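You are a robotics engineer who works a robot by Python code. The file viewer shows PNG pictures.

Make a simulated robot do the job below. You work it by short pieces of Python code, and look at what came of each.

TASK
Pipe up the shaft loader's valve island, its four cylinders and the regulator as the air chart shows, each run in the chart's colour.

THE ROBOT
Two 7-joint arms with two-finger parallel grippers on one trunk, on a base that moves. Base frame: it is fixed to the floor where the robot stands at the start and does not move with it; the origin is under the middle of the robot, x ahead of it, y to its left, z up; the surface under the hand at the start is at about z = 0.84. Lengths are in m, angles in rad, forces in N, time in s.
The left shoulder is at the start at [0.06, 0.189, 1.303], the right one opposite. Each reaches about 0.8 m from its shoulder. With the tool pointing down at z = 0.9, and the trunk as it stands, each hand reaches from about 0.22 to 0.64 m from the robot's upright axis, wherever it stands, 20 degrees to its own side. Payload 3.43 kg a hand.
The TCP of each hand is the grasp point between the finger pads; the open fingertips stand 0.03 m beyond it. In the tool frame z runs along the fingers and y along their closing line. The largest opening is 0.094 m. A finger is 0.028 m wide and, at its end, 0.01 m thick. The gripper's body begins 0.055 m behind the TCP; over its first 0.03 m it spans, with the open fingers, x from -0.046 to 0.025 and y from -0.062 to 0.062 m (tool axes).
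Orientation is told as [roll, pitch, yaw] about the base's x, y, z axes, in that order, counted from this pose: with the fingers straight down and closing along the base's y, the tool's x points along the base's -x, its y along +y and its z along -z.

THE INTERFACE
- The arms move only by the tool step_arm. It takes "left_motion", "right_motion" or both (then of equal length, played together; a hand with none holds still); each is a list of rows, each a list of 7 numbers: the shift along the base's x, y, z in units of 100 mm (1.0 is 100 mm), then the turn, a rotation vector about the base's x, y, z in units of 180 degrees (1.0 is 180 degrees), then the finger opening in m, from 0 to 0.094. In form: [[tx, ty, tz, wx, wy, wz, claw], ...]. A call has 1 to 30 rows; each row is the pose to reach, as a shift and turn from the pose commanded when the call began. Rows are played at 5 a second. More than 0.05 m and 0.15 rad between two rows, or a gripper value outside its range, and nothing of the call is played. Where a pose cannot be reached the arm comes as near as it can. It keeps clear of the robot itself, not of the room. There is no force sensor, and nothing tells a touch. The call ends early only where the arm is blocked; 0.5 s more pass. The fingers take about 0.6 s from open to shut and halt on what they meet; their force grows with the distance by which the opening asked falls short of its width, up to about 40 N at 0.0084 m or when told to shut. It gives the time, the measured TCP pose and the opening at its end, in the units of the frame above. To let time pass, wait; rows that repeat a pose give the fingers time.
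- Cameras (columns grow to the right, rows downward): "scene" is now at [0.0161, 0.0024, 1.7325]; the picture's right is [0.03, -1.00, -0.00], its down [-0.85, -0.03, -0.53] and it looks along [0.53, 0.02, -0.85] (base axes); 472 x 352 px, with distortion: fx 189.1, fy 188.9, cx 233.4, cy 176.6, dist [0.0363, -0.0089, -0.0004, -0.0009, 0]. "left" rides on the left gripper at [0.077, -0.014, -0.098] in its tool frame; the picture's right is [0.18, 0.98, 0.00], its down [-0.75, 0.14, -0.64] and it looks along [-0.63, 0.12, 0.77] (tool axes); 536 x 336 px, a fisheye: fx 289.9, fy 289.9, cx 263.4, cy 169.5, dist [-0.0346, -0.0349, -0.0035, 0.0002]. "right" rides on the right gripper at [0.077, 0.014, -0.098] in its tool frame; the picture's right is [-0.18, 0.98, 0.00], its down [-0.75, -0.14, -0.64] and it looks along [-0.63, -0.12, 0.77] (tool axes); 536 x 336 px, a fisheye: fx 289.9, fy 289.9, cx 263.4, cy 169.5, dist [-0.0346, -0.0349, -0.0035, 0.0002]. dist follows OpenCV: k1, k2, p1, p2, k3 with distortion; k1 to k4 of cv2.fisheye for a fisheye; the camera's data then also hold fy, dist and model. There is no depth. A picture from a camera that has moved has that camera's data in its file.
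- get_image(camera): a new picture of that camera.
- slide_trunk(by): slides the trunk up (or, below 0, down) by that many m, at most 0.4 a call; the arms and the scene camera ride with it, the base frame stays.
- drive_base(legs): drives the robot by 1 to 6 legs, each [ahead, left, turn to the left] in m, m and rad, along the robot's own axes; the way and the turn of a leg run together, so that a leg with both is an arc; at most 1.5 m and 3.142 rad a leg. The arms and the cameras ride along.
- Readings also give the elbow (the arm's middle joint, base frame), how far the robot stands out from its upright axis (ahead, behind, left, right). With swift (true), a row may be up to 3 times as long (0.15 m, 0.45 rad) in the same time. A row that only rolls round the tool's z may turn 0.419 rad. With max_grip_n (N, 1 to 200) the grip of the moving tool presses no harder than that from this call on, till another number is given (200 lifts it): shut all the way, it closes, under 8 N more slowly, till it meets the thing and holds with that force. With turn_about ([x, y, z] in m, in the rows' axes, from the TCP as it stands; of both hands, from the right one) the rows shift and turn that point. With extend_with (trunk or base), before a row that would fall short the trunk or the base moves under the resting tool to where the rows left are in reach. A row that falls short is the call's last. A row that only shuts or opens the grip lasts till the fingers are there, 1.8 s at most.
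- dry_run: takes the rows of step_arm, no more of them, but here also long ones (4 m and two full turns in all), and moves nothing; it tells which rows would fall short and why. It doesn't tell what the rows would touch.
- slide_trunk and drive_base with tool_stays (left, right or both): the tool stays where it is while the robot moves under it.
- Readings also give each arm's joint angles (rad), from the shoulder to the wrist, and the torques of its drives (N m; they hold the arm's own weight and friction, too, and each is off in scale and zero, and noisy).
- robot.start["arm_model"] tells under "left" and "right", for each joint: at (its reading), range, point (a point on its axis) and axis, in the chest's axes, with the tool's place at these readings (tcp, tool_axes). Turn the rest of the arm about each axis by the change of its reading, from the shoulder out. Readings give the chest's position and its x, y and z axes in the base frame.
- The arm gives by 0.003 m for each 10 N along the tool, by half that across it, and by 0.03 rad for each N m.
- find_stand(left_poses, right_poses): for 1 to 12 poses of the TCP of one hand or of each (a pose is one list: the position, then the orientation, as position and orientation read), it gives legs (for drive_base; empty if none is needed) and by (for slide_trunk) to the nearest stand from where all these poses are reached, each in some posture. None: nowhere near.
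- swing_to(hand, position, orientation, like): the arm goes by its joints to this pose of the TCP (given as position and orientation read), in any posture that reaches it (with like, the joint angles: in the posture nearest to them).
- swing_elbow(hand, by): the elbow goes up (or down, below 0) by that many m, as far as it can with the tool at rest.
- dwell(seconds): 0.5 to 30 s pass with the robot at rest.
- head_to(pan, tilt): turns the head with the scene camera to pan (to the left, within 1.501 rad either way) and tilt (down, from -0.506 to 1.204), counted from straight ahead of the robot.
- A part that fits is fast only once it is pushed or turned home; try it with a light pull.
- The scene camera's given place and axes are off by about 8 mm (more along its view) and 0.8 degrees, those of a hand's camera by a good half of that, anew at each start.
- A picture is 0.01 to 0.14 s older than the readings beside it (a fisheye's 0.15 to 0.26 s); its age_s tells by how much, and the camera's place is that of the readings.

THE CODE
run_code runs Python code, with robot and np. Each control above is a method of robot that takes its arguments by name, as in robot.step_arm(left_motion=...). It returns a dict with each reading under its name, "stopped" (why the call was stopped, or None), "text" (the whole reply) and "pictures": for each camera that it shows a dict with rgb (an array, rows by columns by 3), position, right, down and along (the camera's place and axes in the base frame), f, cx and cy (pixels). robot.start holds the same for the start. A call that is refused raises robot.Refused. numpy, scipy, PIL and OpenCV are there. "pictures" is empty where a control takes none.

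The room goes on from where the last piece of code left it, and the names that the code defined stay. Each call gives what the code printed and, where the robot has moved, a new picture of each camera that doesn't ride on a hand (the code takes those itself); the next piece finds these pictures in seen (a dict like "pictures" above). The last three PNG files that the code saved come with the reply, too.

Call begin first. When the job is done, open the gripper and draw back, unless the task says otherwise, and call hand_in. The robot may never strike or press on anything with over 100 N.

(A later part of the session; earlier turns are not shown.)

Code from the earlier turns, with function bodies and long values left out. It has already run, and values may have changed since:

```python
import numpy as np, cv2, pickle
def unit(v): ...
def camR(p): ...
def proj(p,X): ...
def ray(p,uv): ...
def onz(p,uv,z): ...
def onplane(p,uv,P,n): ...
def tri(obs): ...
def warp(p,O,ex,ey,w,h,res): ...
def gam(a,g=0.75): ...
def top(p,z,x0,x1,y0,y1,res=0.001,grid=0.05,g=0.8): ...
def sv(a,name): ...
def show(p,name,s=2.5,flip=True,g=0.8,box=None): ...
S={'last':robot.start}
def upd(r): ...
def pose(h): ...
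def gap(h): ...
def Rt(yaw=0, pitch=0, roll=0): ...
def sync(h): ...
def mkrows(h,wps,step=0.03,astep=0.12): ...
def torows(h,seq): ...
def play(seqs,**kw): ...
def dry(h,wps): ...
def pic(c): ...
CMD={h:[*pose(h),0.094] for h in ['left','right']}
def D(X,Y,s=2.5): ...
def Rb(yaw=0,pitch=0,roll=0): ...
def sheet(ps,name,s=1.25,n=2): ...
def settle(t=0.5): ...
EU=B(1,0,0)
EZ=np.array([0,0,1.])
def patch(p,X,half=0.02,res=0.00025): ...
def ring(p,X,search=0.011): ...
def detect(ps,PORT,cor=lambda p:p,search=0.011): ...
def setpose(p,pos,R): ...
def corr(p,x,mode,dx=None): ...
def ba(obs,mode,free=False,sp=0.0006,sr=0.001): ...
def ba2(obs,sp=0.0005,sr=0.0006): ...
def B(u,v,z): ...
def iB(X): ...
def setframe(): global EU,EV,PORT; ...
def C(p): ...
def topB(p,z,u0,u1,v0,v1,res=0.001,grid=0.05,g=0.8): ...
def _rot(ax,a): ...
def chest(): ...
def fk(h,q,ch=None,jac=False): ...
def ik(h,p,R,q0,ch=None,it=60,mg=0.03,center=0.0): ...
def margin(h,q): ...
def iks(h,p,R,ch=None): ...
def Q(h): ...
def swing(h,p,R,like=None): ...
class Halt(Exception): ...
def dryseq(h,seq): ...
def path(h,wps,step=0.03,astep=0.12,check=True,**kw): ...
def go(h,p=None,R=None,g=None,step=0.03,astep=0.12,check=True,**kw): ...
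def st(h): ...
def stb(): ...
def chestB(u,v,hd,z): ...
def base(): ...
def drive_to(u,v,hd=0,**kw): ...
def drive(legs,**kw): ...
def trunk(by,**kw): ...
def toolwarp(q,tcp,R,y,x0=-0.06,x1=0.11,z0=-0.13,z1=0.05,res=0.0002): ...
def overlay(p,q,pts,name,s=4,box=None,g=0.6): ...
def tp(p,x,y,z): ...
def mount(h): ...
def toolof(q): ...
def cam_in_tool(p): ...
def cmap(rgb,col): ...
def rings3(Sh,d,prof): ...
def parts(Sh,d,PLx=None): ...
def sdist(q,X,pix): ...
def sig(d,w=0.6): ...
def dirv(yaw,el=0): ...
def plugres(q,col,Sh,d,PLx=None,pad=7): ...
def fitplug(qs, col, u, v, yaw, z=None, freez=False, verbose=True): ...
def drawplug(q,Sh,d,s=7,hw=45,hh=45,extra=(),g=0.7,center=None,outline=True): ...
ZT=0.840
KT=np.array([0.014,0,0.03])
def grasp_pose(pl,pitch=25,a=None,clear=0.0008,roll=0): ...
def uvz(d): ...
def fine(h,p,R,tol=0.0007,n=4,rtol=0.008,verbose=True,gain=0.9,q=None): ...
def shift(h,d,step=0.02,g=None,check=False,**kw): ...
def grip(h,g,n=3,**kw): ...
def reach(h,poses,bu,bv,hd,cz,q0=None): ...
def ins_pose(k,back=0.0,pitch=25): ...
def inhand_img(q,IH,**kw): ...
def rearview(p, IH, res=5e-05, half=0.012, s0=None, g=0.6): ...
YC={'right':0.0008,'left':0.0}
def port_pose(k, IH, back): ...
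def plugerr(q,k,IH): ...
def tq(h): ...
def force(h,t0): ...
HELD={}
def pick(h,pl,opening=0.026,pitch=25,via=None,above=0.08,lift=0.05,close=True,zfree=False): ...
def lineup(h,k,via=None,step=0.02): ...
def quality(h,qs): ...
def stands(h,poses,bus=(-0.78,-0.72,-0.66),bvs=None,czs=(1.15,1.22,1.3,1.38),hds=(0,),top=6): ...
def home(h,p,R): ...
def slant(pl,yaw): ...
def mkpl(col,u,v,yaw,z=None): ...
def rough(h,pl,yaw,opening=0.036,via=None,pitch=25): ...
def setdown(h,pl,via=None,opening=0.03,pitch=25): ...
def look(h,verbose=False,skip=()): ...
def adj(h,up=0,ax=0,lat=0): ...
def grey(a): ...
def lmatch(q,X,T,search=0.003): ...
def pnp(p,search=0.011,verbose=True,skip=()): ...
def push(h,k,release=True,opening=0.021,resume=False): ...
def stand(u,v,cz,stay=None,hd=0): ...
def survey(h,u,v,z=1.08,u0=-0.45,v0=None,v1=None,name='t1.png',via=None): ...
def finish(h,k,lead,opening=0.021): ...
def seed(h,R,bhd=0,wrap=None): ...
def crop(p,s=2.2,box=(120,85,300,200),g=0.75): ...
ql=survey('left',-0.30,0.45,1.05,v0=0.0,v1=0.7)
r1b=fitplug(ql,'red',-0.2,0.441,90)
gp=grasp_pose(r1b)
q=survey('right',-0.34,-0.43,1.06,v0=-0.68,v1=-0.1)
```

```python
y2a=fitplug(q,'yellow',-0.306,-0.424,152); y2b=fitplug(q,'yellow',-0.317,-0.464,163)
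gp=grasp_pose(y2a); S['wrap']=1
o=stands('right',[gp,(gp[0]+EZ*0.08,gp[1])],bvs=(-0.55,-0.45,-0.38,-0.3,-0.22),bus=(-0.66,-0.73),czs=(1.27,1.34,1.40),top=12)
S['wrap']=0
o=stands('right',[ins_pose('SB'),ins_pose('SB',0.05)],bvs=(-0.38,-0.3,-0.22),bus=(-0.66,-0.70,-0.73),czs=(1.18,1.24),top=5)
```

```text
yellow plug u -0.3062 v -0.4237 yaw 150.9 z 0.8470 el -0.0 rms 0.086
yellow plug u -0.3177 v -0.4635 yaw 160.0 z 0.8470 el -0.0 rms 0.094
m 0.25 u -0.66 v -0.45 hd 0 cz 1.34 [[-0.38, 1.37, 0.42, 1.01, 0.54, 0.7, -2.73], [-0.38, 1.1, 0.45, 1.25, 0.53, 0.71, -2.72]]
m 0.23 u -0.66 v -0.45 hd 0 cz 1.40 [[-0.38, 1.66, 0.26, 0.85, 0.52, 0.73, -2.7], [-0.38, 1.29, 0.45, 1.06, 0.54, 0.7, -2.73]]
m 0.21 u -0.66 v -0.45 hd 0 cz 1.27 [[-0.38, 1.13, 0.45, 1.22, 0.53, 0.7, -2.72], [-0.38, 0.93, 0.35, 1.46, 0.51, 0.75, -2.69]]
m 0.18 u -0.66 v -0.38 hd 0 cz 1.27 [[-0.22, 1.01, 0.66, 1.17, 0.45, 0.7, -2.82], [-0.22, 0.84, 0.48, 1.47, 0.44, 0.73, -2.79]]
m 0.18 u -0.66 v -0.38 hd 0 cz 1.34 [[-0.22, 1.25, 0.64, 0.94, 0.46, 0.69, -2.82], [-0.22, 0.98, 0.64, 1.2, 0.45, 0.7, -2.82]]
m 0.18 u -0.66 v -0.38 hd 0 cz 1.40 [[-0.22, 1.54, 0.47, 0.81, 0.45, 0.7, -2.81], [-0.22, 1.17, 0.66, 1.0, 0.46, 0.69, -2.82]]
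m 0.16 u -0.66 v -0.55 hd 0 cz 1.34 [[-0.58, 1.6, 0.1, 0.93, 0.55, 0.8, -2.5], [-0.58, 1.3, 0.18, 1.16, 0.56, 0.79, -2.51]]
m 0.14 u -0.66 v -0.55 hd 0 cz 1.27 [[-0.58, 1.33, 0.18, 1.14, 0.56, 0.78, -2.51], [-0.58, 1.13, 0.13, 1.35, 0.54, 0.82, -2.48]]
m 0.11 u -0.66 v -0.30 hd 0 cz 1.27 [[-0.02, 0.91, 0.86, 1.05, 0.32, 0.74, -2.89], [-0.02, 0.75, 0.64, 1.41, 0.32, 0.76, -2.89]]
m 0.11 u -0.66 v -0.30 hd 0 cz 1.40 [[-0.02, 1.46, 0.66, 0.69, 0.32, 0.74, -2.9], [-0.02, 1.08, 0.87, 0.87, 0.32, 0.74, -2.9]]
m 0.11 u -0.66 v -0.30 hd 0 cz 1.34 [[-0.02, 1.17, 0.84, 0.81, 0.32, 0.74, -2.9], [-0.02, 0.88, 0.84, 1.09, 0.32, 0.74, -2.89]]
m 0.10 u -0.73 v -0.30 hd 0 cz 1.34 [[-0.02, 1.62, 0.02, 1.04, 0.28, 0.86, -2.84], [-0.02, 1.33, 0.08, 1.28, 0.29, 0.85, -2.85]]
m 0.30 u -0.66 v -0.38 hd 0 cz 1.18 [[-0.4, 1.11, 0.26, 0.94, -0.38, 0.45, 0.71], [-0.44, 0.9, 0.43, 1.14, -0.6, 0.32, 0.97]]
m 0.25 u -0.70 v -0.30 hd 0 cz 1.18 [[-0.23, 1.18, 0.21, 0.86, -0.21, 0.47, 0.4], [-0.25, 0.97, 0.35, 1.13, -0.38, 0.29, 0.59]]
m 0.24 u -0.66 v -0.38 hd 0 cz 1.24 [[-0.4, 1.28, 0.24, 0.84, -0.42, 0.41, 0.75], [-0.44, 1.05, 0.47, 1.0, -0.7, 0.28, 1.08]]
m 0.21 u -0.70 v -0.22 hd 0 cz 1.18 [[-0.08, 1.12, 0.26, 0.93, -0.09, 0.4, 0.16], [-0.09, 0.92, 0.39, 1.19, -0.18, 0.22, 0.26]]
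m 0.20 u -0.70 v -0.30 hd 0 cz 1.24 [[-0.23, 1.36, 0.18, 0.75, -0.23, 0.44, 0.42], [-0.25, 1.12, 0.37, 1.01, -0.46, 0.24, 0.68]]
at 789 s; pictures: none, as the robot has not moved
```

```python
def pick_slant(h,pl,yaw,opening=0.034,via=None,lift=0.05,pitch=25):
    gp=grasp_pose(slant(pl,yaw),pitch)
    path(h,(via or [])+[(gp[0]+EZ*0.07,gp[1],opening),(gp[0]+EZ*0.03,gp[1],opening)]); settle()
    q=look(h); y=fitplug(q,pl['col'],pl['u'],pl['v'],pl['yaw']); a0=drawplug(q,y['Sh'],y['d'],s=4,hw=45,hh=60)
    if y['rms']>0.2 or np.hypot(y['u']-pl['u'],y['v']-pl['v'])>0.008: sv(a0,'pick.png'); raise Halt('fit doubtful')
    gp=grasp_pose(slant(y,yaw),pitch); lat=gp[1][:,1]*YC[h]
    go(h,CMD[h][0]+gp[0]-lat+EZ*0.003-q['T'],None,step=0.012); settle()
    q=fine(h,gp[0]-lat,gp[1],n=3,tol=0.0007,rtol=0.03,verbose=False)
    y2=fitplug(q,y['col'],y['u'],y['v'],y['yaw']); a1=drawplug(q,y2['Sh'],y2['d'],s=4,hw=45,hh=60)
    if y2['rms']<0.15: y=y2
    s=slant(y,yaw); IH=dict(Sh=q['TR'].T@(s['Sh']-q['T']),d=q['TR'].T@s['d'],col=pl['col']); print('in tool before closing',np.round(IH['Sh']*1000,1),np.round(IH['d'],3))
    IH['Sh'][1]=YC[h]; IH['d'][1]=0; IH['d']=unit(IH['d']); HELD[h]=IH
    print('gap',grip(h,0.0,4)); settle(); shift(h,EZ*lift,step=0.015); settle(); q=look(h); print('gap',gap(h))
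    sv(np.hstack([a0,a1,inhand_img(q,IH,s=4,hw=45,hh=60),rearview(q,IH)]),'pick.png'); return q
gp=grasp_pose(slant(y2a,138)); S['wrap']=1
o=stands('right',[gp,(gp[0]+EZ*0.08,gp[1])],bvs=(-0.28,),bus=(-0.66,-0.68),czs=(1.27,1.32),top=12)
stand(-0.67,-0.275,1.30)
go('right',B(-0.29,-0.44,1.03),Rb(70,5))
home('right',gp[0]+EZ*0.10,gp[1]); S['wrap']=0
q=pick_slant('right',y2a,138,opening=0.032); st('right')
```

```text
m 0.16 u -0.68 v -0.28 hd 0 cz 1.27 [[0.07, 0.99, 0.69, 1.15, 0.41, 0.71, -2.84], [0.07, 0.82, 0.51, 1.46, 0.4, 0.74, -2.83]]
m 0.15 u -0.68 v -0.28 hd 0 cz 1.32 [[0.07, 1.16, 0.7, 0.98, 0.41, 0.7, -2.85], [0.07, 0.91, 0.65, 1.26, 0.41, 0.72, -2.84]]
m 0.15 u -0.66 v -0.28 hd 0 cz 1.27 [[0.07, 0.87, 0.9, 1.08, 0.42, 0.7, -2.86], [0.07, 0.71, 0.69, 1.43, 0.41, 0.72, -2.84]]
m 0.14 u -0.66 v -0.28 hd 0 cz 1.32 [[0.07, 1.05, 0.91, 0.89, 0.42, 0.69, -2.86], [0.07, 0.79, 0.84, 1.2, 0.41, 0.7, -2.85]]
base uv [-0.668 -0.274] heading -0.2 chest z 1.2863 stands out [0.425, 0.253, 0.292, 0.258]
right uvz [-0.2839 -0.4386  0.9737] yaw 138.1 pitch 25.0 roll -0.1 gap 0.094 err [-0.4  0.4 -0.2] q [0.08, 0.72, 0.66, 1.42, 0.39, 0.73, -2.84] t 795.1
yellow plug u -0.3051 v -0.4261 yaw 150.0 z 0.8470 el -0.0 rms 0.080
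yellow plug u -0.3069 v -0.4258 yaw 150.0 z 0.8470 el -0.0 rms 0.106
in tool before closing [-14.2   1.8  35.8] [-0.906 -0.004  0.424]
gap 0.0126
gap 0.0126
right uvz [-0.2829 -0.4383  0.924 ] yaw 137.9 pitch 25.1 roll 0.7 gap 0.0126 err [-0.1  0.4 -0.1] q [0.08, 0.87, 0.67, 1.3, 0.4, 0.69, -2.85] t 804.4
at 804 s; pictures: scene, pick.png
```

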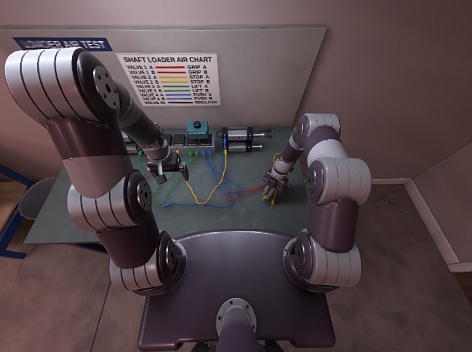

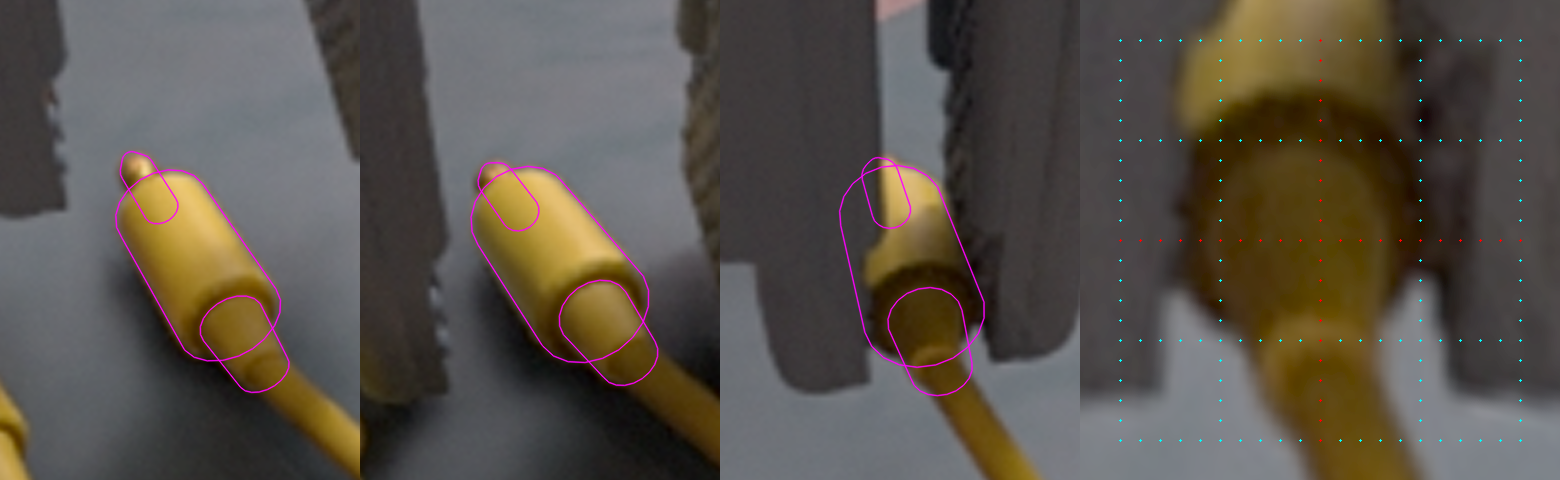

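```python
adj('right',0.4,0.5)
path('right',[(B(-0.26,-0.44,0.97),Rb(110,15)),(B(-0.19,-0.42,0.98),Rb(55,10)),(B(-0.14,-0.38,0.96),Rb(0,10))],step=0.02,astep=0.1); st('right')
stand(-0.70,-0.275,1.18,'right'); st('right')
q=lineup('right','SB')
q=push('right','SB'); show(q,'r.png')
```

```text
right uvz [-0.14   -0.3798  0.9597] yaw 0.1 pitch 9.8 roll -0.0 gap 0.0126 err [ 0.1  0.2 -0.3] q [-0.19, 1.02, 0.19, 1.5, -0.12, 0.26, 0.3] t 810.1
base uv [-0.699 -0.278] heading -0.0 chest z 1.2904 stands out [0.597, 0.261, 0.293, 0.265]
right uvz [-0.1375 -0.3783  0.9591] yaw -0.3 pitch 10.0 roll -0.1 gap 0.0126 err [0. 0. 0.] q [-0.18, 0.86, 0.11, 1.48, -0.06, 0.53, 0.23] t 813.8
right uvz [-0.0451 -0.3652  0.9052] yaw -0.1 pitch 25.4 roll 0.1 gap 0.0126 err [-0.2 -0.9  0.5] q [-0.19, 1.14, 0.1, 1.17, -0.26, 0.31, 0.42] t 819.8
lined up SB [-3.2 -0.1 -0. ] rings 2
  cmd -14.1 shoulder [-14.3  -0.3   0.2] F [-0.7  0.1  0.6] gap 0.0126 marks 2
  cmd -11.1 shoulder [-11.8   0.1   0.1] F [ 1.9  1.2 -1.6] gap 0.0126 marks 2
  cmd -7.1 shoulder [-8.9 -0.1  0.3] F [ 4.3 -0.6 -1.5] gap 0.0126 marks 2
  cmd -2.1 shoulder [-4.8 -0.   0.3] F [ 6.9 -0.7 -2.8] gap 0.0126 marks 2
  cmd 0.9 shoulder [-3.6  0.   0.3] F [11.2  0.7 -2.7] gap 0.0126 marks 2
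  cmd 3.9 shoulder [ 0.3 -0.1  0.4] F [ 9.   0.6 -2.2] gap 0.0126 marks 2
  cmd 6.4 shoulder [ 0.5 -0.   0.3] F [13.4  0.9 -2.7] gap 0.0126 marks 2
  cmd -1.5 shoulder [0.5 0.  0.2] F [-5.6  1.3  0.1] gap 0.0126 marks 2
  light pull: moved -0.0 mm
at 833 s; pictures: scene, push.png, r.png
```

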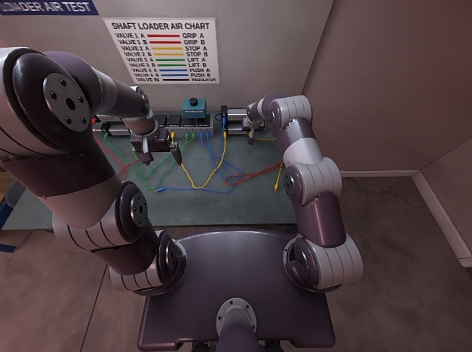

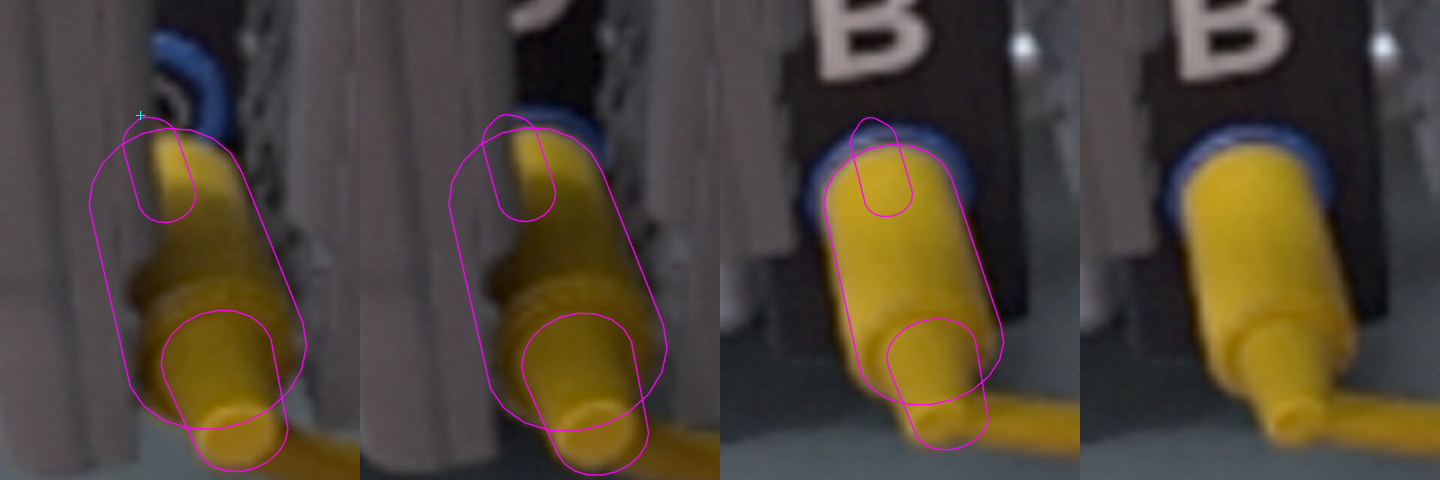

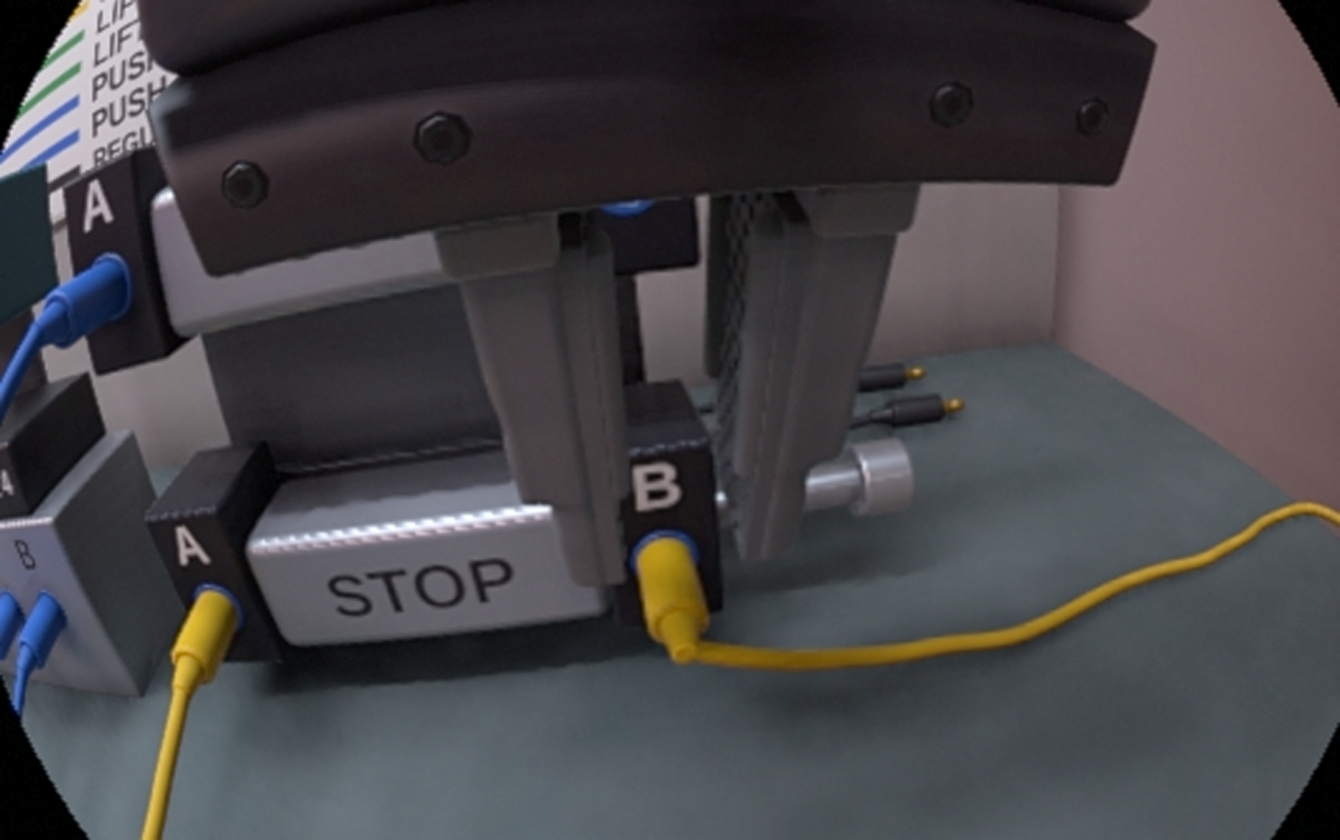

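```python
q=survey('right',-0.30,-0.50,1.04,v0=-0.68,v1=-0.1); show(q,'r.png')
sv(topB(q,0.846,-0.42,0.10,-0.70,-0.16,0.0004),'t1.png')
```

```text
at 836 s; pictures: scene, r.png, t1.png
```

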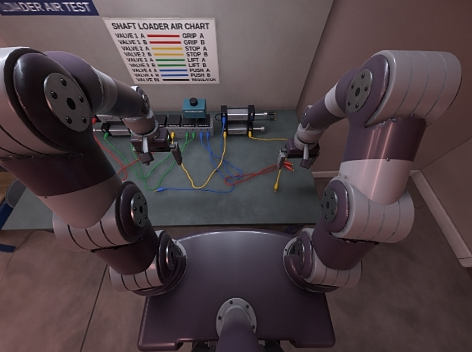

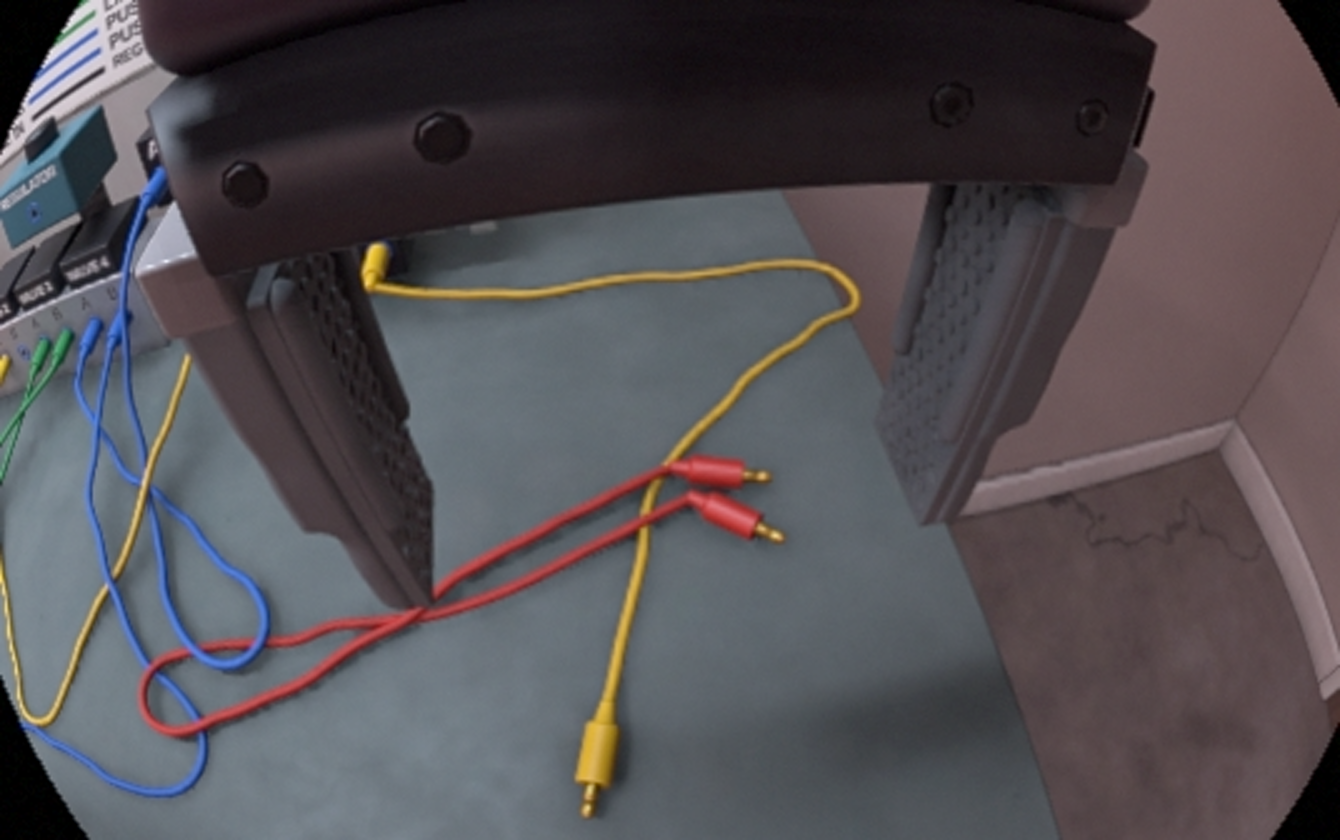

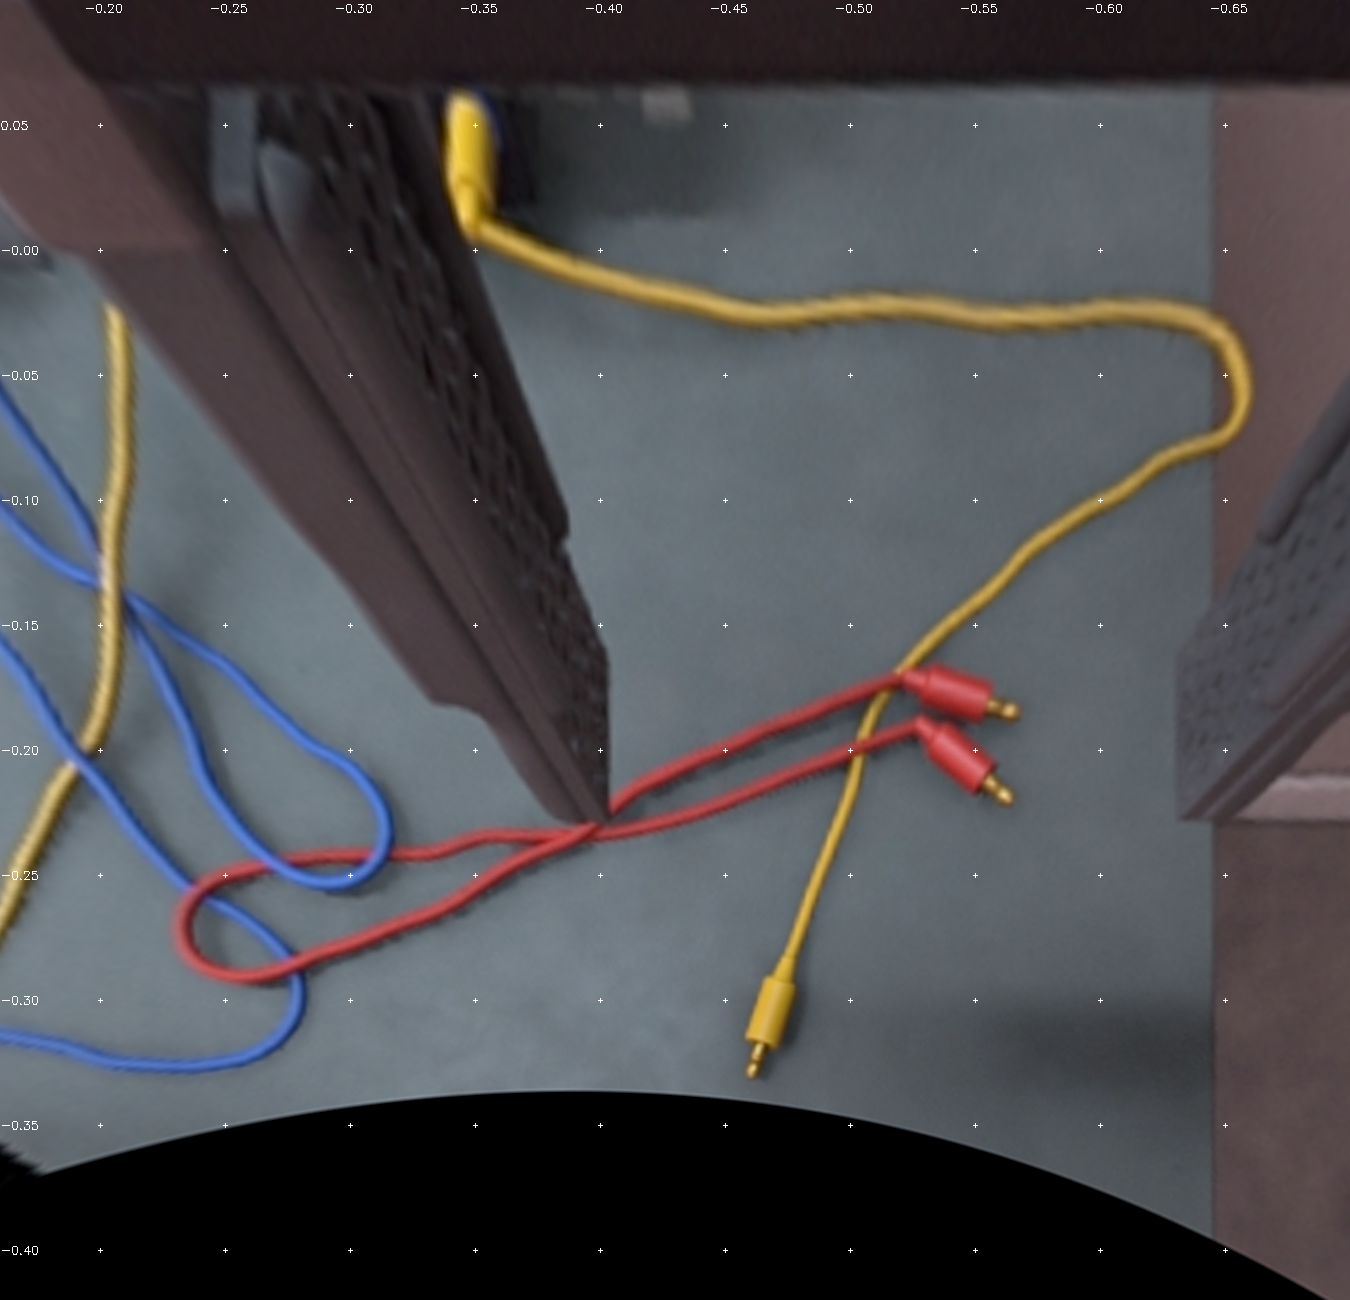

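```python
def pinch_pose(h,u,v,yaw,pitch=22,clear=0.0005):
    R=Rb(yaw,pitch); return B(u,v,ZT+clear)-R@(KT+np.array([0,YC[h],0])),R
T,R=pinch_pose('right',-0.2165,-0.452,-72)
o=stands('right',[(T,R),grasp_pose(mkpl('red',-0.27,-0.57,-100))],bvs=(-0.275,-0.2,-0.12),bus=(-0.66,-0.70),czs=(1.18,1.25,1.3),top=6)
stand(-0.68,-0.2,1.25)
path('right',[(T+EZ*0.08,R,0.013),(T+EZ*0.015,R)]); settle(); q=fine('right',T+EZ*0.014,R,tol=0.001,n=1); st('right')
sv(topB(q,0.8435,-0.27,-0.15,-0.56,-0.38,0.0002,0.01),'t1.png'); show(q,'r.png')
```

```text
m 0.40 u -0.70 v -0.20 hd 0 cz 1.18 [[-0.02, 0.72, 0.64, 1.4, -0.96, 0.45, 2.17], [0.17, 0.74, 0.6, 1.44, -0.92, 0.56, 2.41]]
m 0.40 u -0.70 v -0.28 hd 0 cz 1.25 [[-0.2, 0.94, 0.65, 1.21, -0.94, 0.48, 2.33], [-0.02, 0.9, 0.71, 1.25, -0.89, 0.56, 2.59]]
m 0.38 u -0.66 v -0.28 hd 0 cz 1.18 [[-0.23, 0.61, 0.75, 1.47, -0.97, 0.47, 2.39], [-0.02, 0.56, 0.82, 1.5, -0.92, 0.55, 2.62]]
m 0.38 u -0.70 v -0.20 hd 0 cz 1.25 [[-0.02, 0.89, 0.72, 1.2, -1.07, 0.42, 2.28], [0.17, 0.91, 0.69, 1.23, -1.0, 0.53, 2.5]]
m 0.37 u -0.66 v -0.20 hd 0 cz 1.18 [[-0.02, 0.56, 0.82, 1.46, -1.12, 0.41, 2.34], [0.19, 0.58, 0.8, 1.48, -1.05, 0.51, 2.54]]
m 0.36 u -0.70 v -0.28 hd 0 cz 1.18 [[-0.2, 0.75, 0.59, 1.4, -0.85, 0.52, 2.23], [-0.02, 0.73, 0.61, 1.47, -0.83, 0.6, 2.52]]
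base uv [-0.682 -0.195] heading 0.2 chest z 1.246 stands out [0.445, 0.258, 0.293, 0.286]
 fine 0 err mm [-0.4  0.6 -0.7] mrad [3. 1. 1.] rings 0
right uvz [-0.2168 -0.4554  0.8885] yaw -72.1 pitch 22.2 roll 0.1 gap 0.0137 err [-0.6 -1.4 -0.1] q [-0.01, 0.68, 0.99, 1.13, -1.05, 0.43, 2.26] t 843.5
at 843 s; pictures: scene, t1.png, r.png
```

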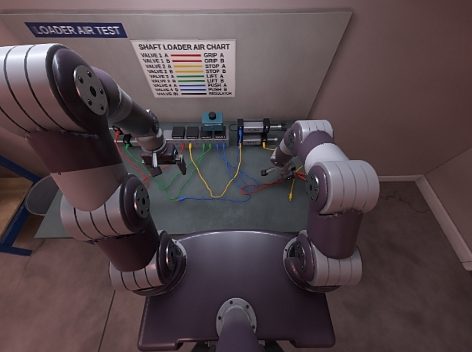

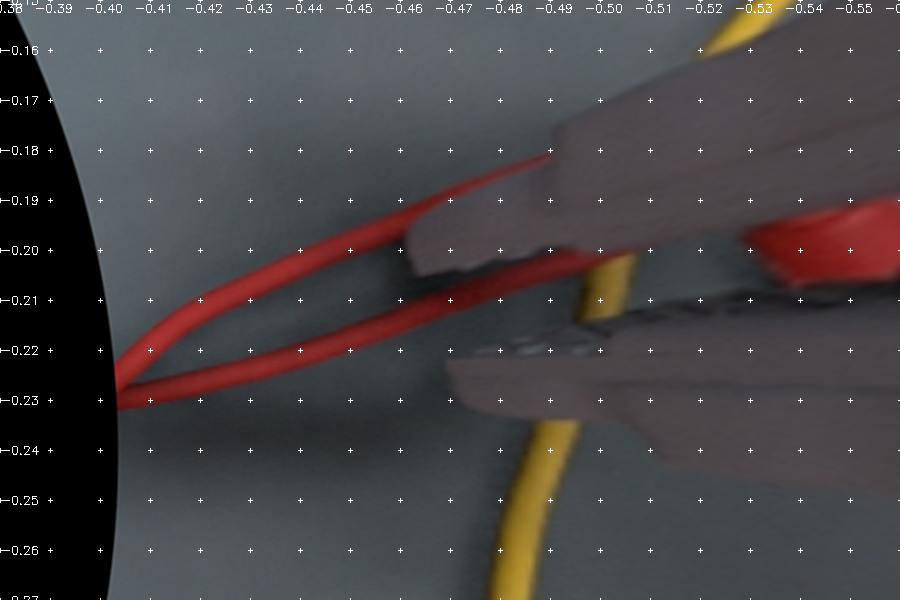

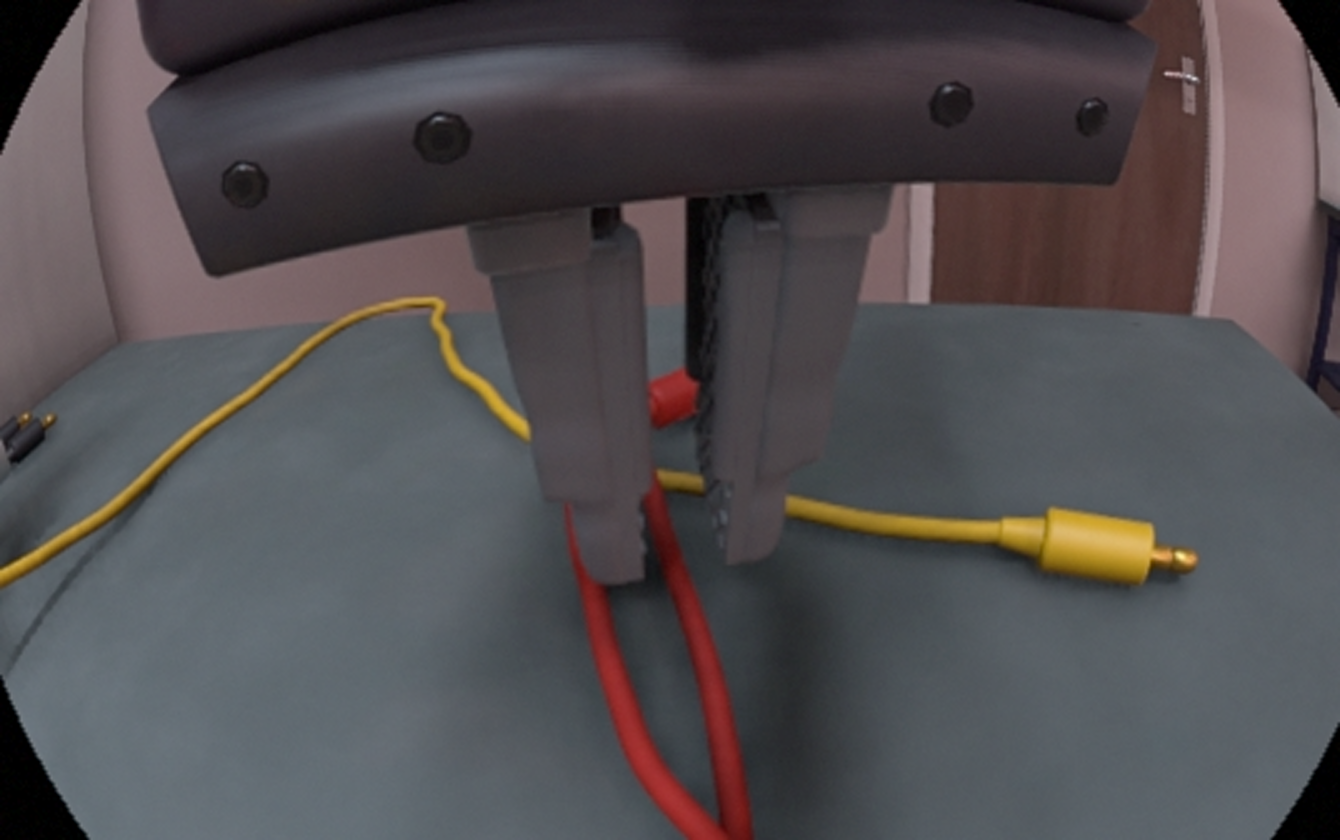

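```python
T=T-EU*0.0015
shift('right',-EU*0.0015); shift('right',-EZ*0.013,step=0.006); settle(); q=fine('right',T,R,tol=0.0008,n=1)
print(grip('right',0.002,4))
shift('right',EZ*0.012)
T2,R2=pinch_pose('right',-0.255,-0.462,-100,clear=0.012)
path('right',[(T2,R2)],step=0.008,astep=0.05); settle(); print(gap('right'))
shift('right',-EZ*0.006); grip('right',0.018,3); shift('right',EZ*0.07); grip('right',0.08,2); settle(1); q=look('right'); show(q,'r.png'); st('right')
sv(topB(q,0.847,-0.38,-0.1,-0.66,-0.38,0.0003,0.02),'t1.png')
```

```text
fine 0 err mm [-0.9  0.4 -3.4] mrad [5. 5. 2.] rings 0
 fine 1 err mm [-1.8  0.2 -2.2] mrad [-4.  3.  3.] rings 0
0.0046
0.0046
right uvz [-0.2556 -0.4636  0.9478] yaw -99.7 pitch 22.1 roll 0.0 gap 0.0805 err [ 0.5 -0.2 -1.3] q [0.0, 0.5, 0.93, 1.31, -0.72, 0.6, 2.38] t 856.8
at 857 s; pictures: scene, r.png, t1.png
```

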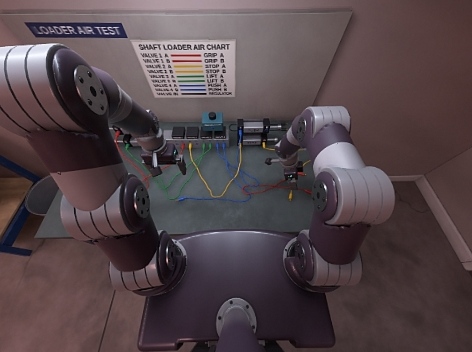

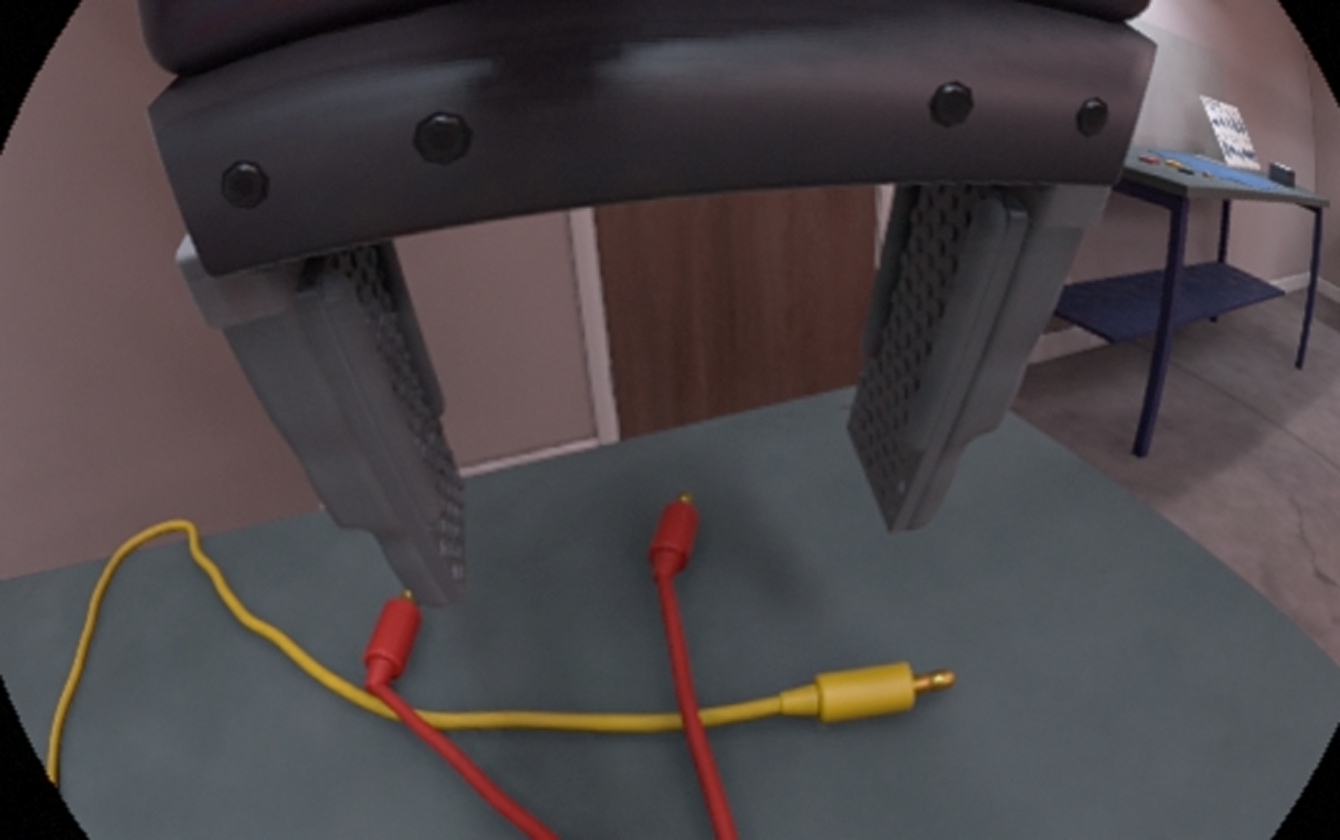

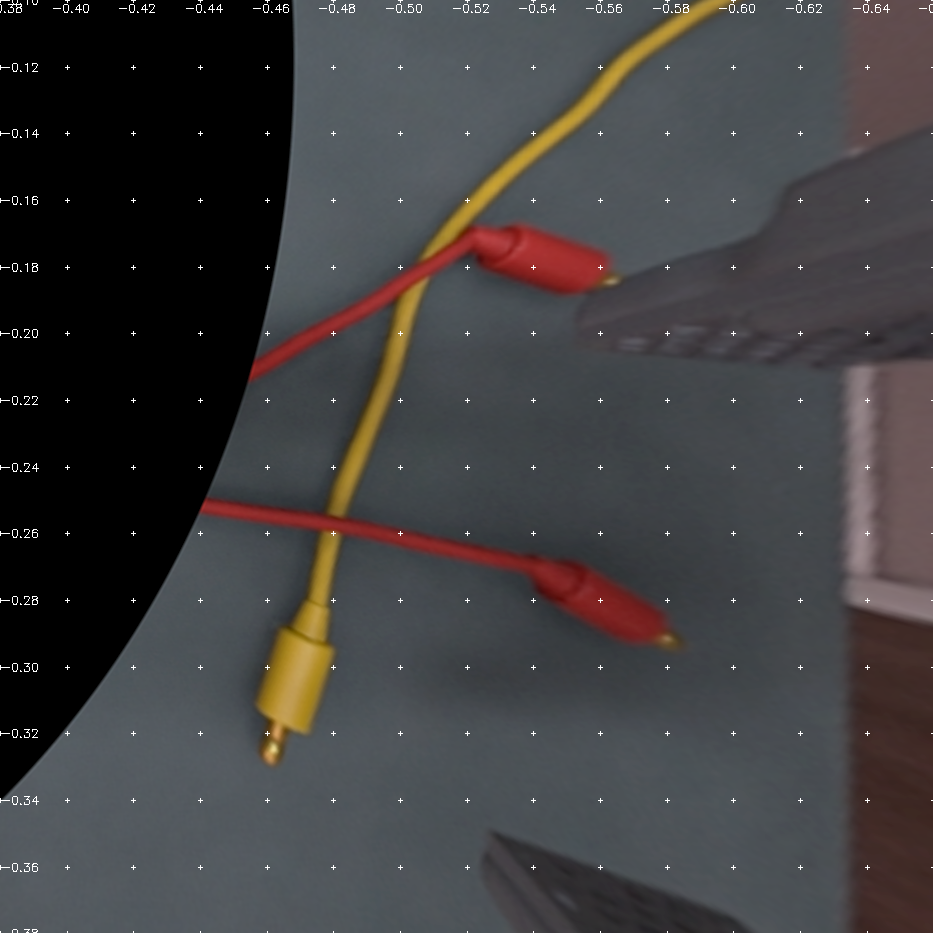

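```python
r2b=fitplug(q,'red',-0.287,-0.573,-120); S['wrap']=-1; gp=grasp_pose(r2b)
o=stands('right',[gp,(gp[0]+EZ*0.08,gp[1])],bvs=(-0.275,-0.2,-0.12),bus=(-0.66,-0.68),czs=(1.25,1.3),top=6); S['wrap']=0
q=pick('right',r2b,opening=0.03,above=0.06); st('right')
```

```text
red plug u -0.2868 v -0.5708 yaw -119.0 z 0.8470 el 0.0 rms 0.087
m 0.37 u -0.66 v -0.12 hd 0 cz 1.30 [[0.41, 1.11, 0.65, 1.09, -0.95, 0.55, 2.55], [0.41, 0.87, 0.6, 1.34, -0.9, 0.57, 2.49]]
m 0.36 u -0.66 v -0.12 hd 0 cz 1.25 [[0.41, 0.95, 0.63, 1.25, -0.93, 0.55, 2.52], [0.41, 0.75, 0.53, 1.47, -0.84, 0.6, 2.42]]
m 0.36 u -0.68 v -0.12 hd 0 cz 1.30 [[0.39, 1.19, 0.53, 1.09, -0.88, 0.58, 2.49], [0.39, 0.94, 0.51, 1.31, -0.84, 0.6, 2.43]]
m 0.36 u -0.68 v -0.20 hd 0 cz 1.30 [[0.21, 1.09, 0.68, 1.1, -0.83, 0.58, 2.63], [0.21, 0.86, 0.61, 1.36, -0.79, 0.6, 2.59]]
m 0.35 u -0.66 v -0.20 hd 0 cz 1.25 [[0.22, 0.84, 0.79, 1.24, -0.85, 0.57, 2.66], [0.22, 0.67, 0.62, 1.53, -0.79, 0.61, 2.58]]
m 0.33 u -0.66 v -0.20 hd 0 cz 1.30 [[0.22, 1.0, 0.83, 1.06, -0.87, 0.56, 2.67], [0.22, 0.77, 0.73, 1.36, -0.84, 0.58, 2.64]]
red plug u -0.2879 v -0.5720 yaw -119.0 z 0.8470 el 0.0 rms 0.085
red plug u -0.2854 v -0.5713 yaw -118.7 z 0.8470 el 0.0 rms 0.148
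red plug u -0.2862 v -0.5721 yaw -118.4 z 0.8470 el 0.0 rms 0.151
in tool before closing [-14.3  -1.1  36.9] [-0.908  0.004  0.42 ]
gap 0.0124
gap 0.0124
right uvz [-0.2727 -0.5477  0.9246] yaw -118.6 pitch 24.9 roll -0.2 gap 0.0124 err [ 0.6 -0.4 -0.4] q [0.22, 0.63, 0.91, 1.17, -0.7, 0.68, 2.46] t 867.2
at 867 s; pictures: scene, pick.png
```

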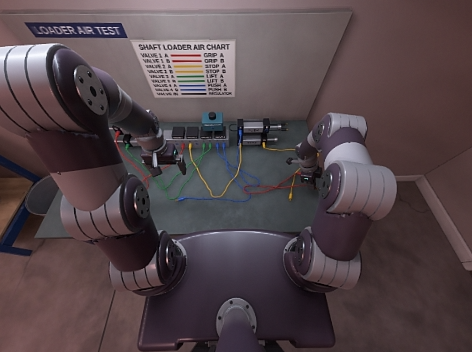

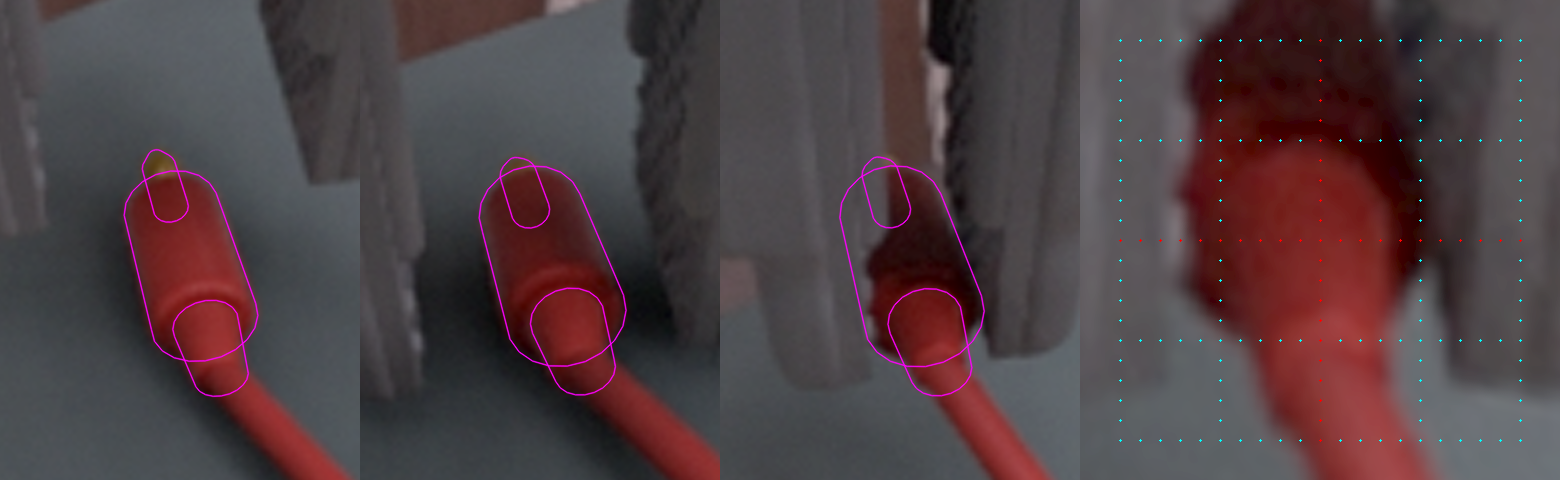

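```python
path('right',[(B(-0.26,-0.50,1.02),Rb(-70,20)),(B(-0.24,-0.45,1.09),Rb(-5,20))],step=0.02,astep=0.1); st('right')
trunk(1.33-chest()[0][2],tool_stays='both')
go('left',B(-0.27,-0.05,1.02),Rb(-85,33)); settle(); st('left')
ims=[crop(pic('left'),3,(180,100,400,260))]
for z,pit in ((1.2,50),(1.3,65),(1.4,70),(1.5,70),(1.58,70)):
    go('right',B(-0.21,-0.42,z),Rb(-5,pit),step=0.012,astep=0.06); settle(); st('right'); ims.append(crop(pic('left'),3,(180,100,400,260)))
sv(np.vstack([np.hstack(ims[:2]),np.hstack(ims[2:4]),np.hstack(ims[4:])]),'p.png')
```

```text
right uvz [-0.2378 -0.4501  1.0895] yaw -5.1 pitch 19.9 roll 0.1 gap 0.0124 err [ 2.1 -0.8 -0.5] q [0.18, 0.61, -0.26, 2.39, -2.59, -0.07, 2.5] t 872.4
left uvz [-0.2694 -0.0485  1.0213] yaw -84.9 pitch 32.8 roll 0.2 gap 0.0939 err [1.  1.2 1.3] q [0.2, 0.56, 0.48, 1.83, 1.09, 0.66, -2.7] t 877.6
Traceback (most recent call last):
  File "code96", line 7, in <module>
    go('right',B(-0.21,-0.42,z),Rb(-5,pit),step=0.012,astep=0.06); settle(); st('right'); ims.append(crop(pic('left'),3,(180,100,400,260)))
    ~~^^^^^^^^^^^^^^^^^^^^^^^^^^^^^^^^^^^^^^^^^^^^^^^^^^^^^^^^^^^
Halt: right hand would fall short: row 7 (row 7: joint 2 at its end (1 is at the shoulder); short by 0.01 m and 0.052 rad; another posture of the arm reaches the last pose; with extend_with the robot looks for a place from which the rows are in reach)
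at 878 s; pictures: scene
```

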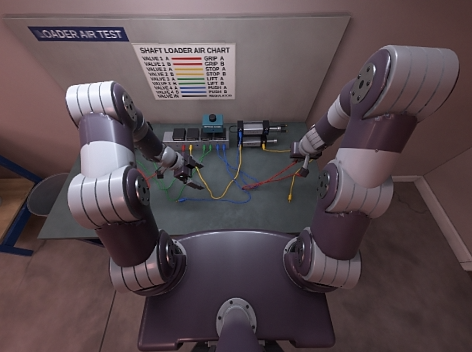

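```python
st('right')
drive_to(-0.76,-0.2,0,tool_stays='both'); st('right')
qn=Q('right').copy(); print(qn)
if abs(qn[4])>1.6:
    like=qn.copy(); like[4]-=np.sign(qn[4])*np.pi; like[5]*=-1; like[6]-=np.sign(qn[6])*np.pi
    swing('right',CMD['right'][0],CMD['right'][1],like); st('right')
print(dry('right',[(B(-0.21,-0.42,z),Rb(-5,pit)) for z,pit in ((1.13,30),(1.16,40),(1.2,50),(1.25,58),(1.3,65),(1.4,70),(1.45,70),(1.5,70),(1.55,70),(1.6,70),(1.65,70))]))
```

```text
right uvz [-0.2381 -0.4494  1.0891] yaw -5.2 pitch 19.9 roll 0.1 gap 0.0124 err [-0.4  0.  -0.4] q [0.18, 0.65, -0.3, 2.42, -2.19, -0.04, 2.1] t 877.6
base uv [-0.713 -0.202] heading -0.3 chest z 1.2596 stands out [0.507, 0.258, 0.322, 0.298]
right uvz [-0.2391 -0.4495  1.0877] yaw -5.2 pitch 20.3 roll 0.3 gap 0.0124 err [0. 0. 0.] q [0.16, 0.67, -0.23, 2.25, -2.84, -0.1, 2.78] t 879.5
[ 0.161  0.674 -0.227  2.246 -2.843 -0.096  2.779]
Traceback (most recent call last):
  File "code97", line 7, in <module>
    swing('right',CMD['right'][0],CMD['right'][1],like); st('right')
    ~~~~~^^^^^^^^^^^^^^^^^^^^^^^^^^^^^^^^^^^^^^^^^^^^^^
Refused: it found no way there; nothing moved
at 880 s; pictures: scene
```

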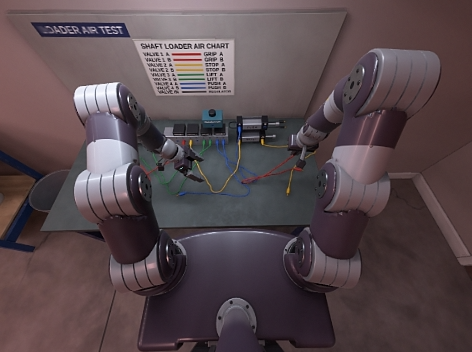

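```python
go('right',B(-0.21,-0.44,1.12),Rb(-7,38),step=0.01,astep=0.04); st('right')
drive_to(-0.76,-0.2,0,tool_stays='both'); st('right')
print(dry('right',[(B(-0.21,-0.42,z),Rb(-5,pit)) for z,pit in ((1.16,44),(1.2,50),(1.25,58),(1.3,65),(1.4,70),(1.45,70),(1.5,70),(1.55,70),(1.6,70),(1.65,70))]))
```

```text
right uvz [-0.2109 -0.4421  1.1232] yaw -6.7 pitch 34.1 roll -1.1 gap 0.0124 err [-1.5 -1.8  3.2] q [0.11, 0.62, -0.48, 2.4, -1.89, 0.02, 1.9] t 881.8
base uv [-0.713 -0.202] heading -0.3 chest z 1.2183 stands out [0.534, 0.258, 0.322, 0.288]
right uvz [-0.2099 -0.443   1.1229] yaw -6.8 pitch 34.2 roll -1.1 gap 0.0124 err [0. 0. 0.] q [0.11, 0.59, -0.4, 2.37, -2.16, 0.03, 2.17] t 882.5
right hand would fall short: row 4, 6 (row 4: joint 2, 5 at its end (1 is at the shoulder); short by 0.019 m and 0.052 rad; another posture of the arm reaches the last pose; with extend_with the robot looks for a place from which the rows are in reach)
at 883 s; pictures: scene
```

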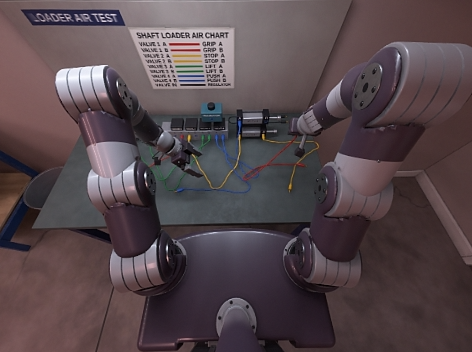

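```python
go('right',B(-0.21,-0.44,1.12),Rb(-7,12),step=0.01,astep=0.04); st('right'); stb()
```

```text
right uvz [-0.2099 -0.4399  1.1204] yaw -7.1 pitch 12.2 roll 0.2 gap 0.0124 err [0.1 0.  0.4] q [0.12, 0.63, -0.27, 1.98, 0.0, 0.59, 0.0] t 886.8
base uv [-0.713 -0.202] heading -0.3 chest z 1.2208 stands out [0.538, 0.258, 0.322, 0.289]
at 887 s; pictures: scene
```

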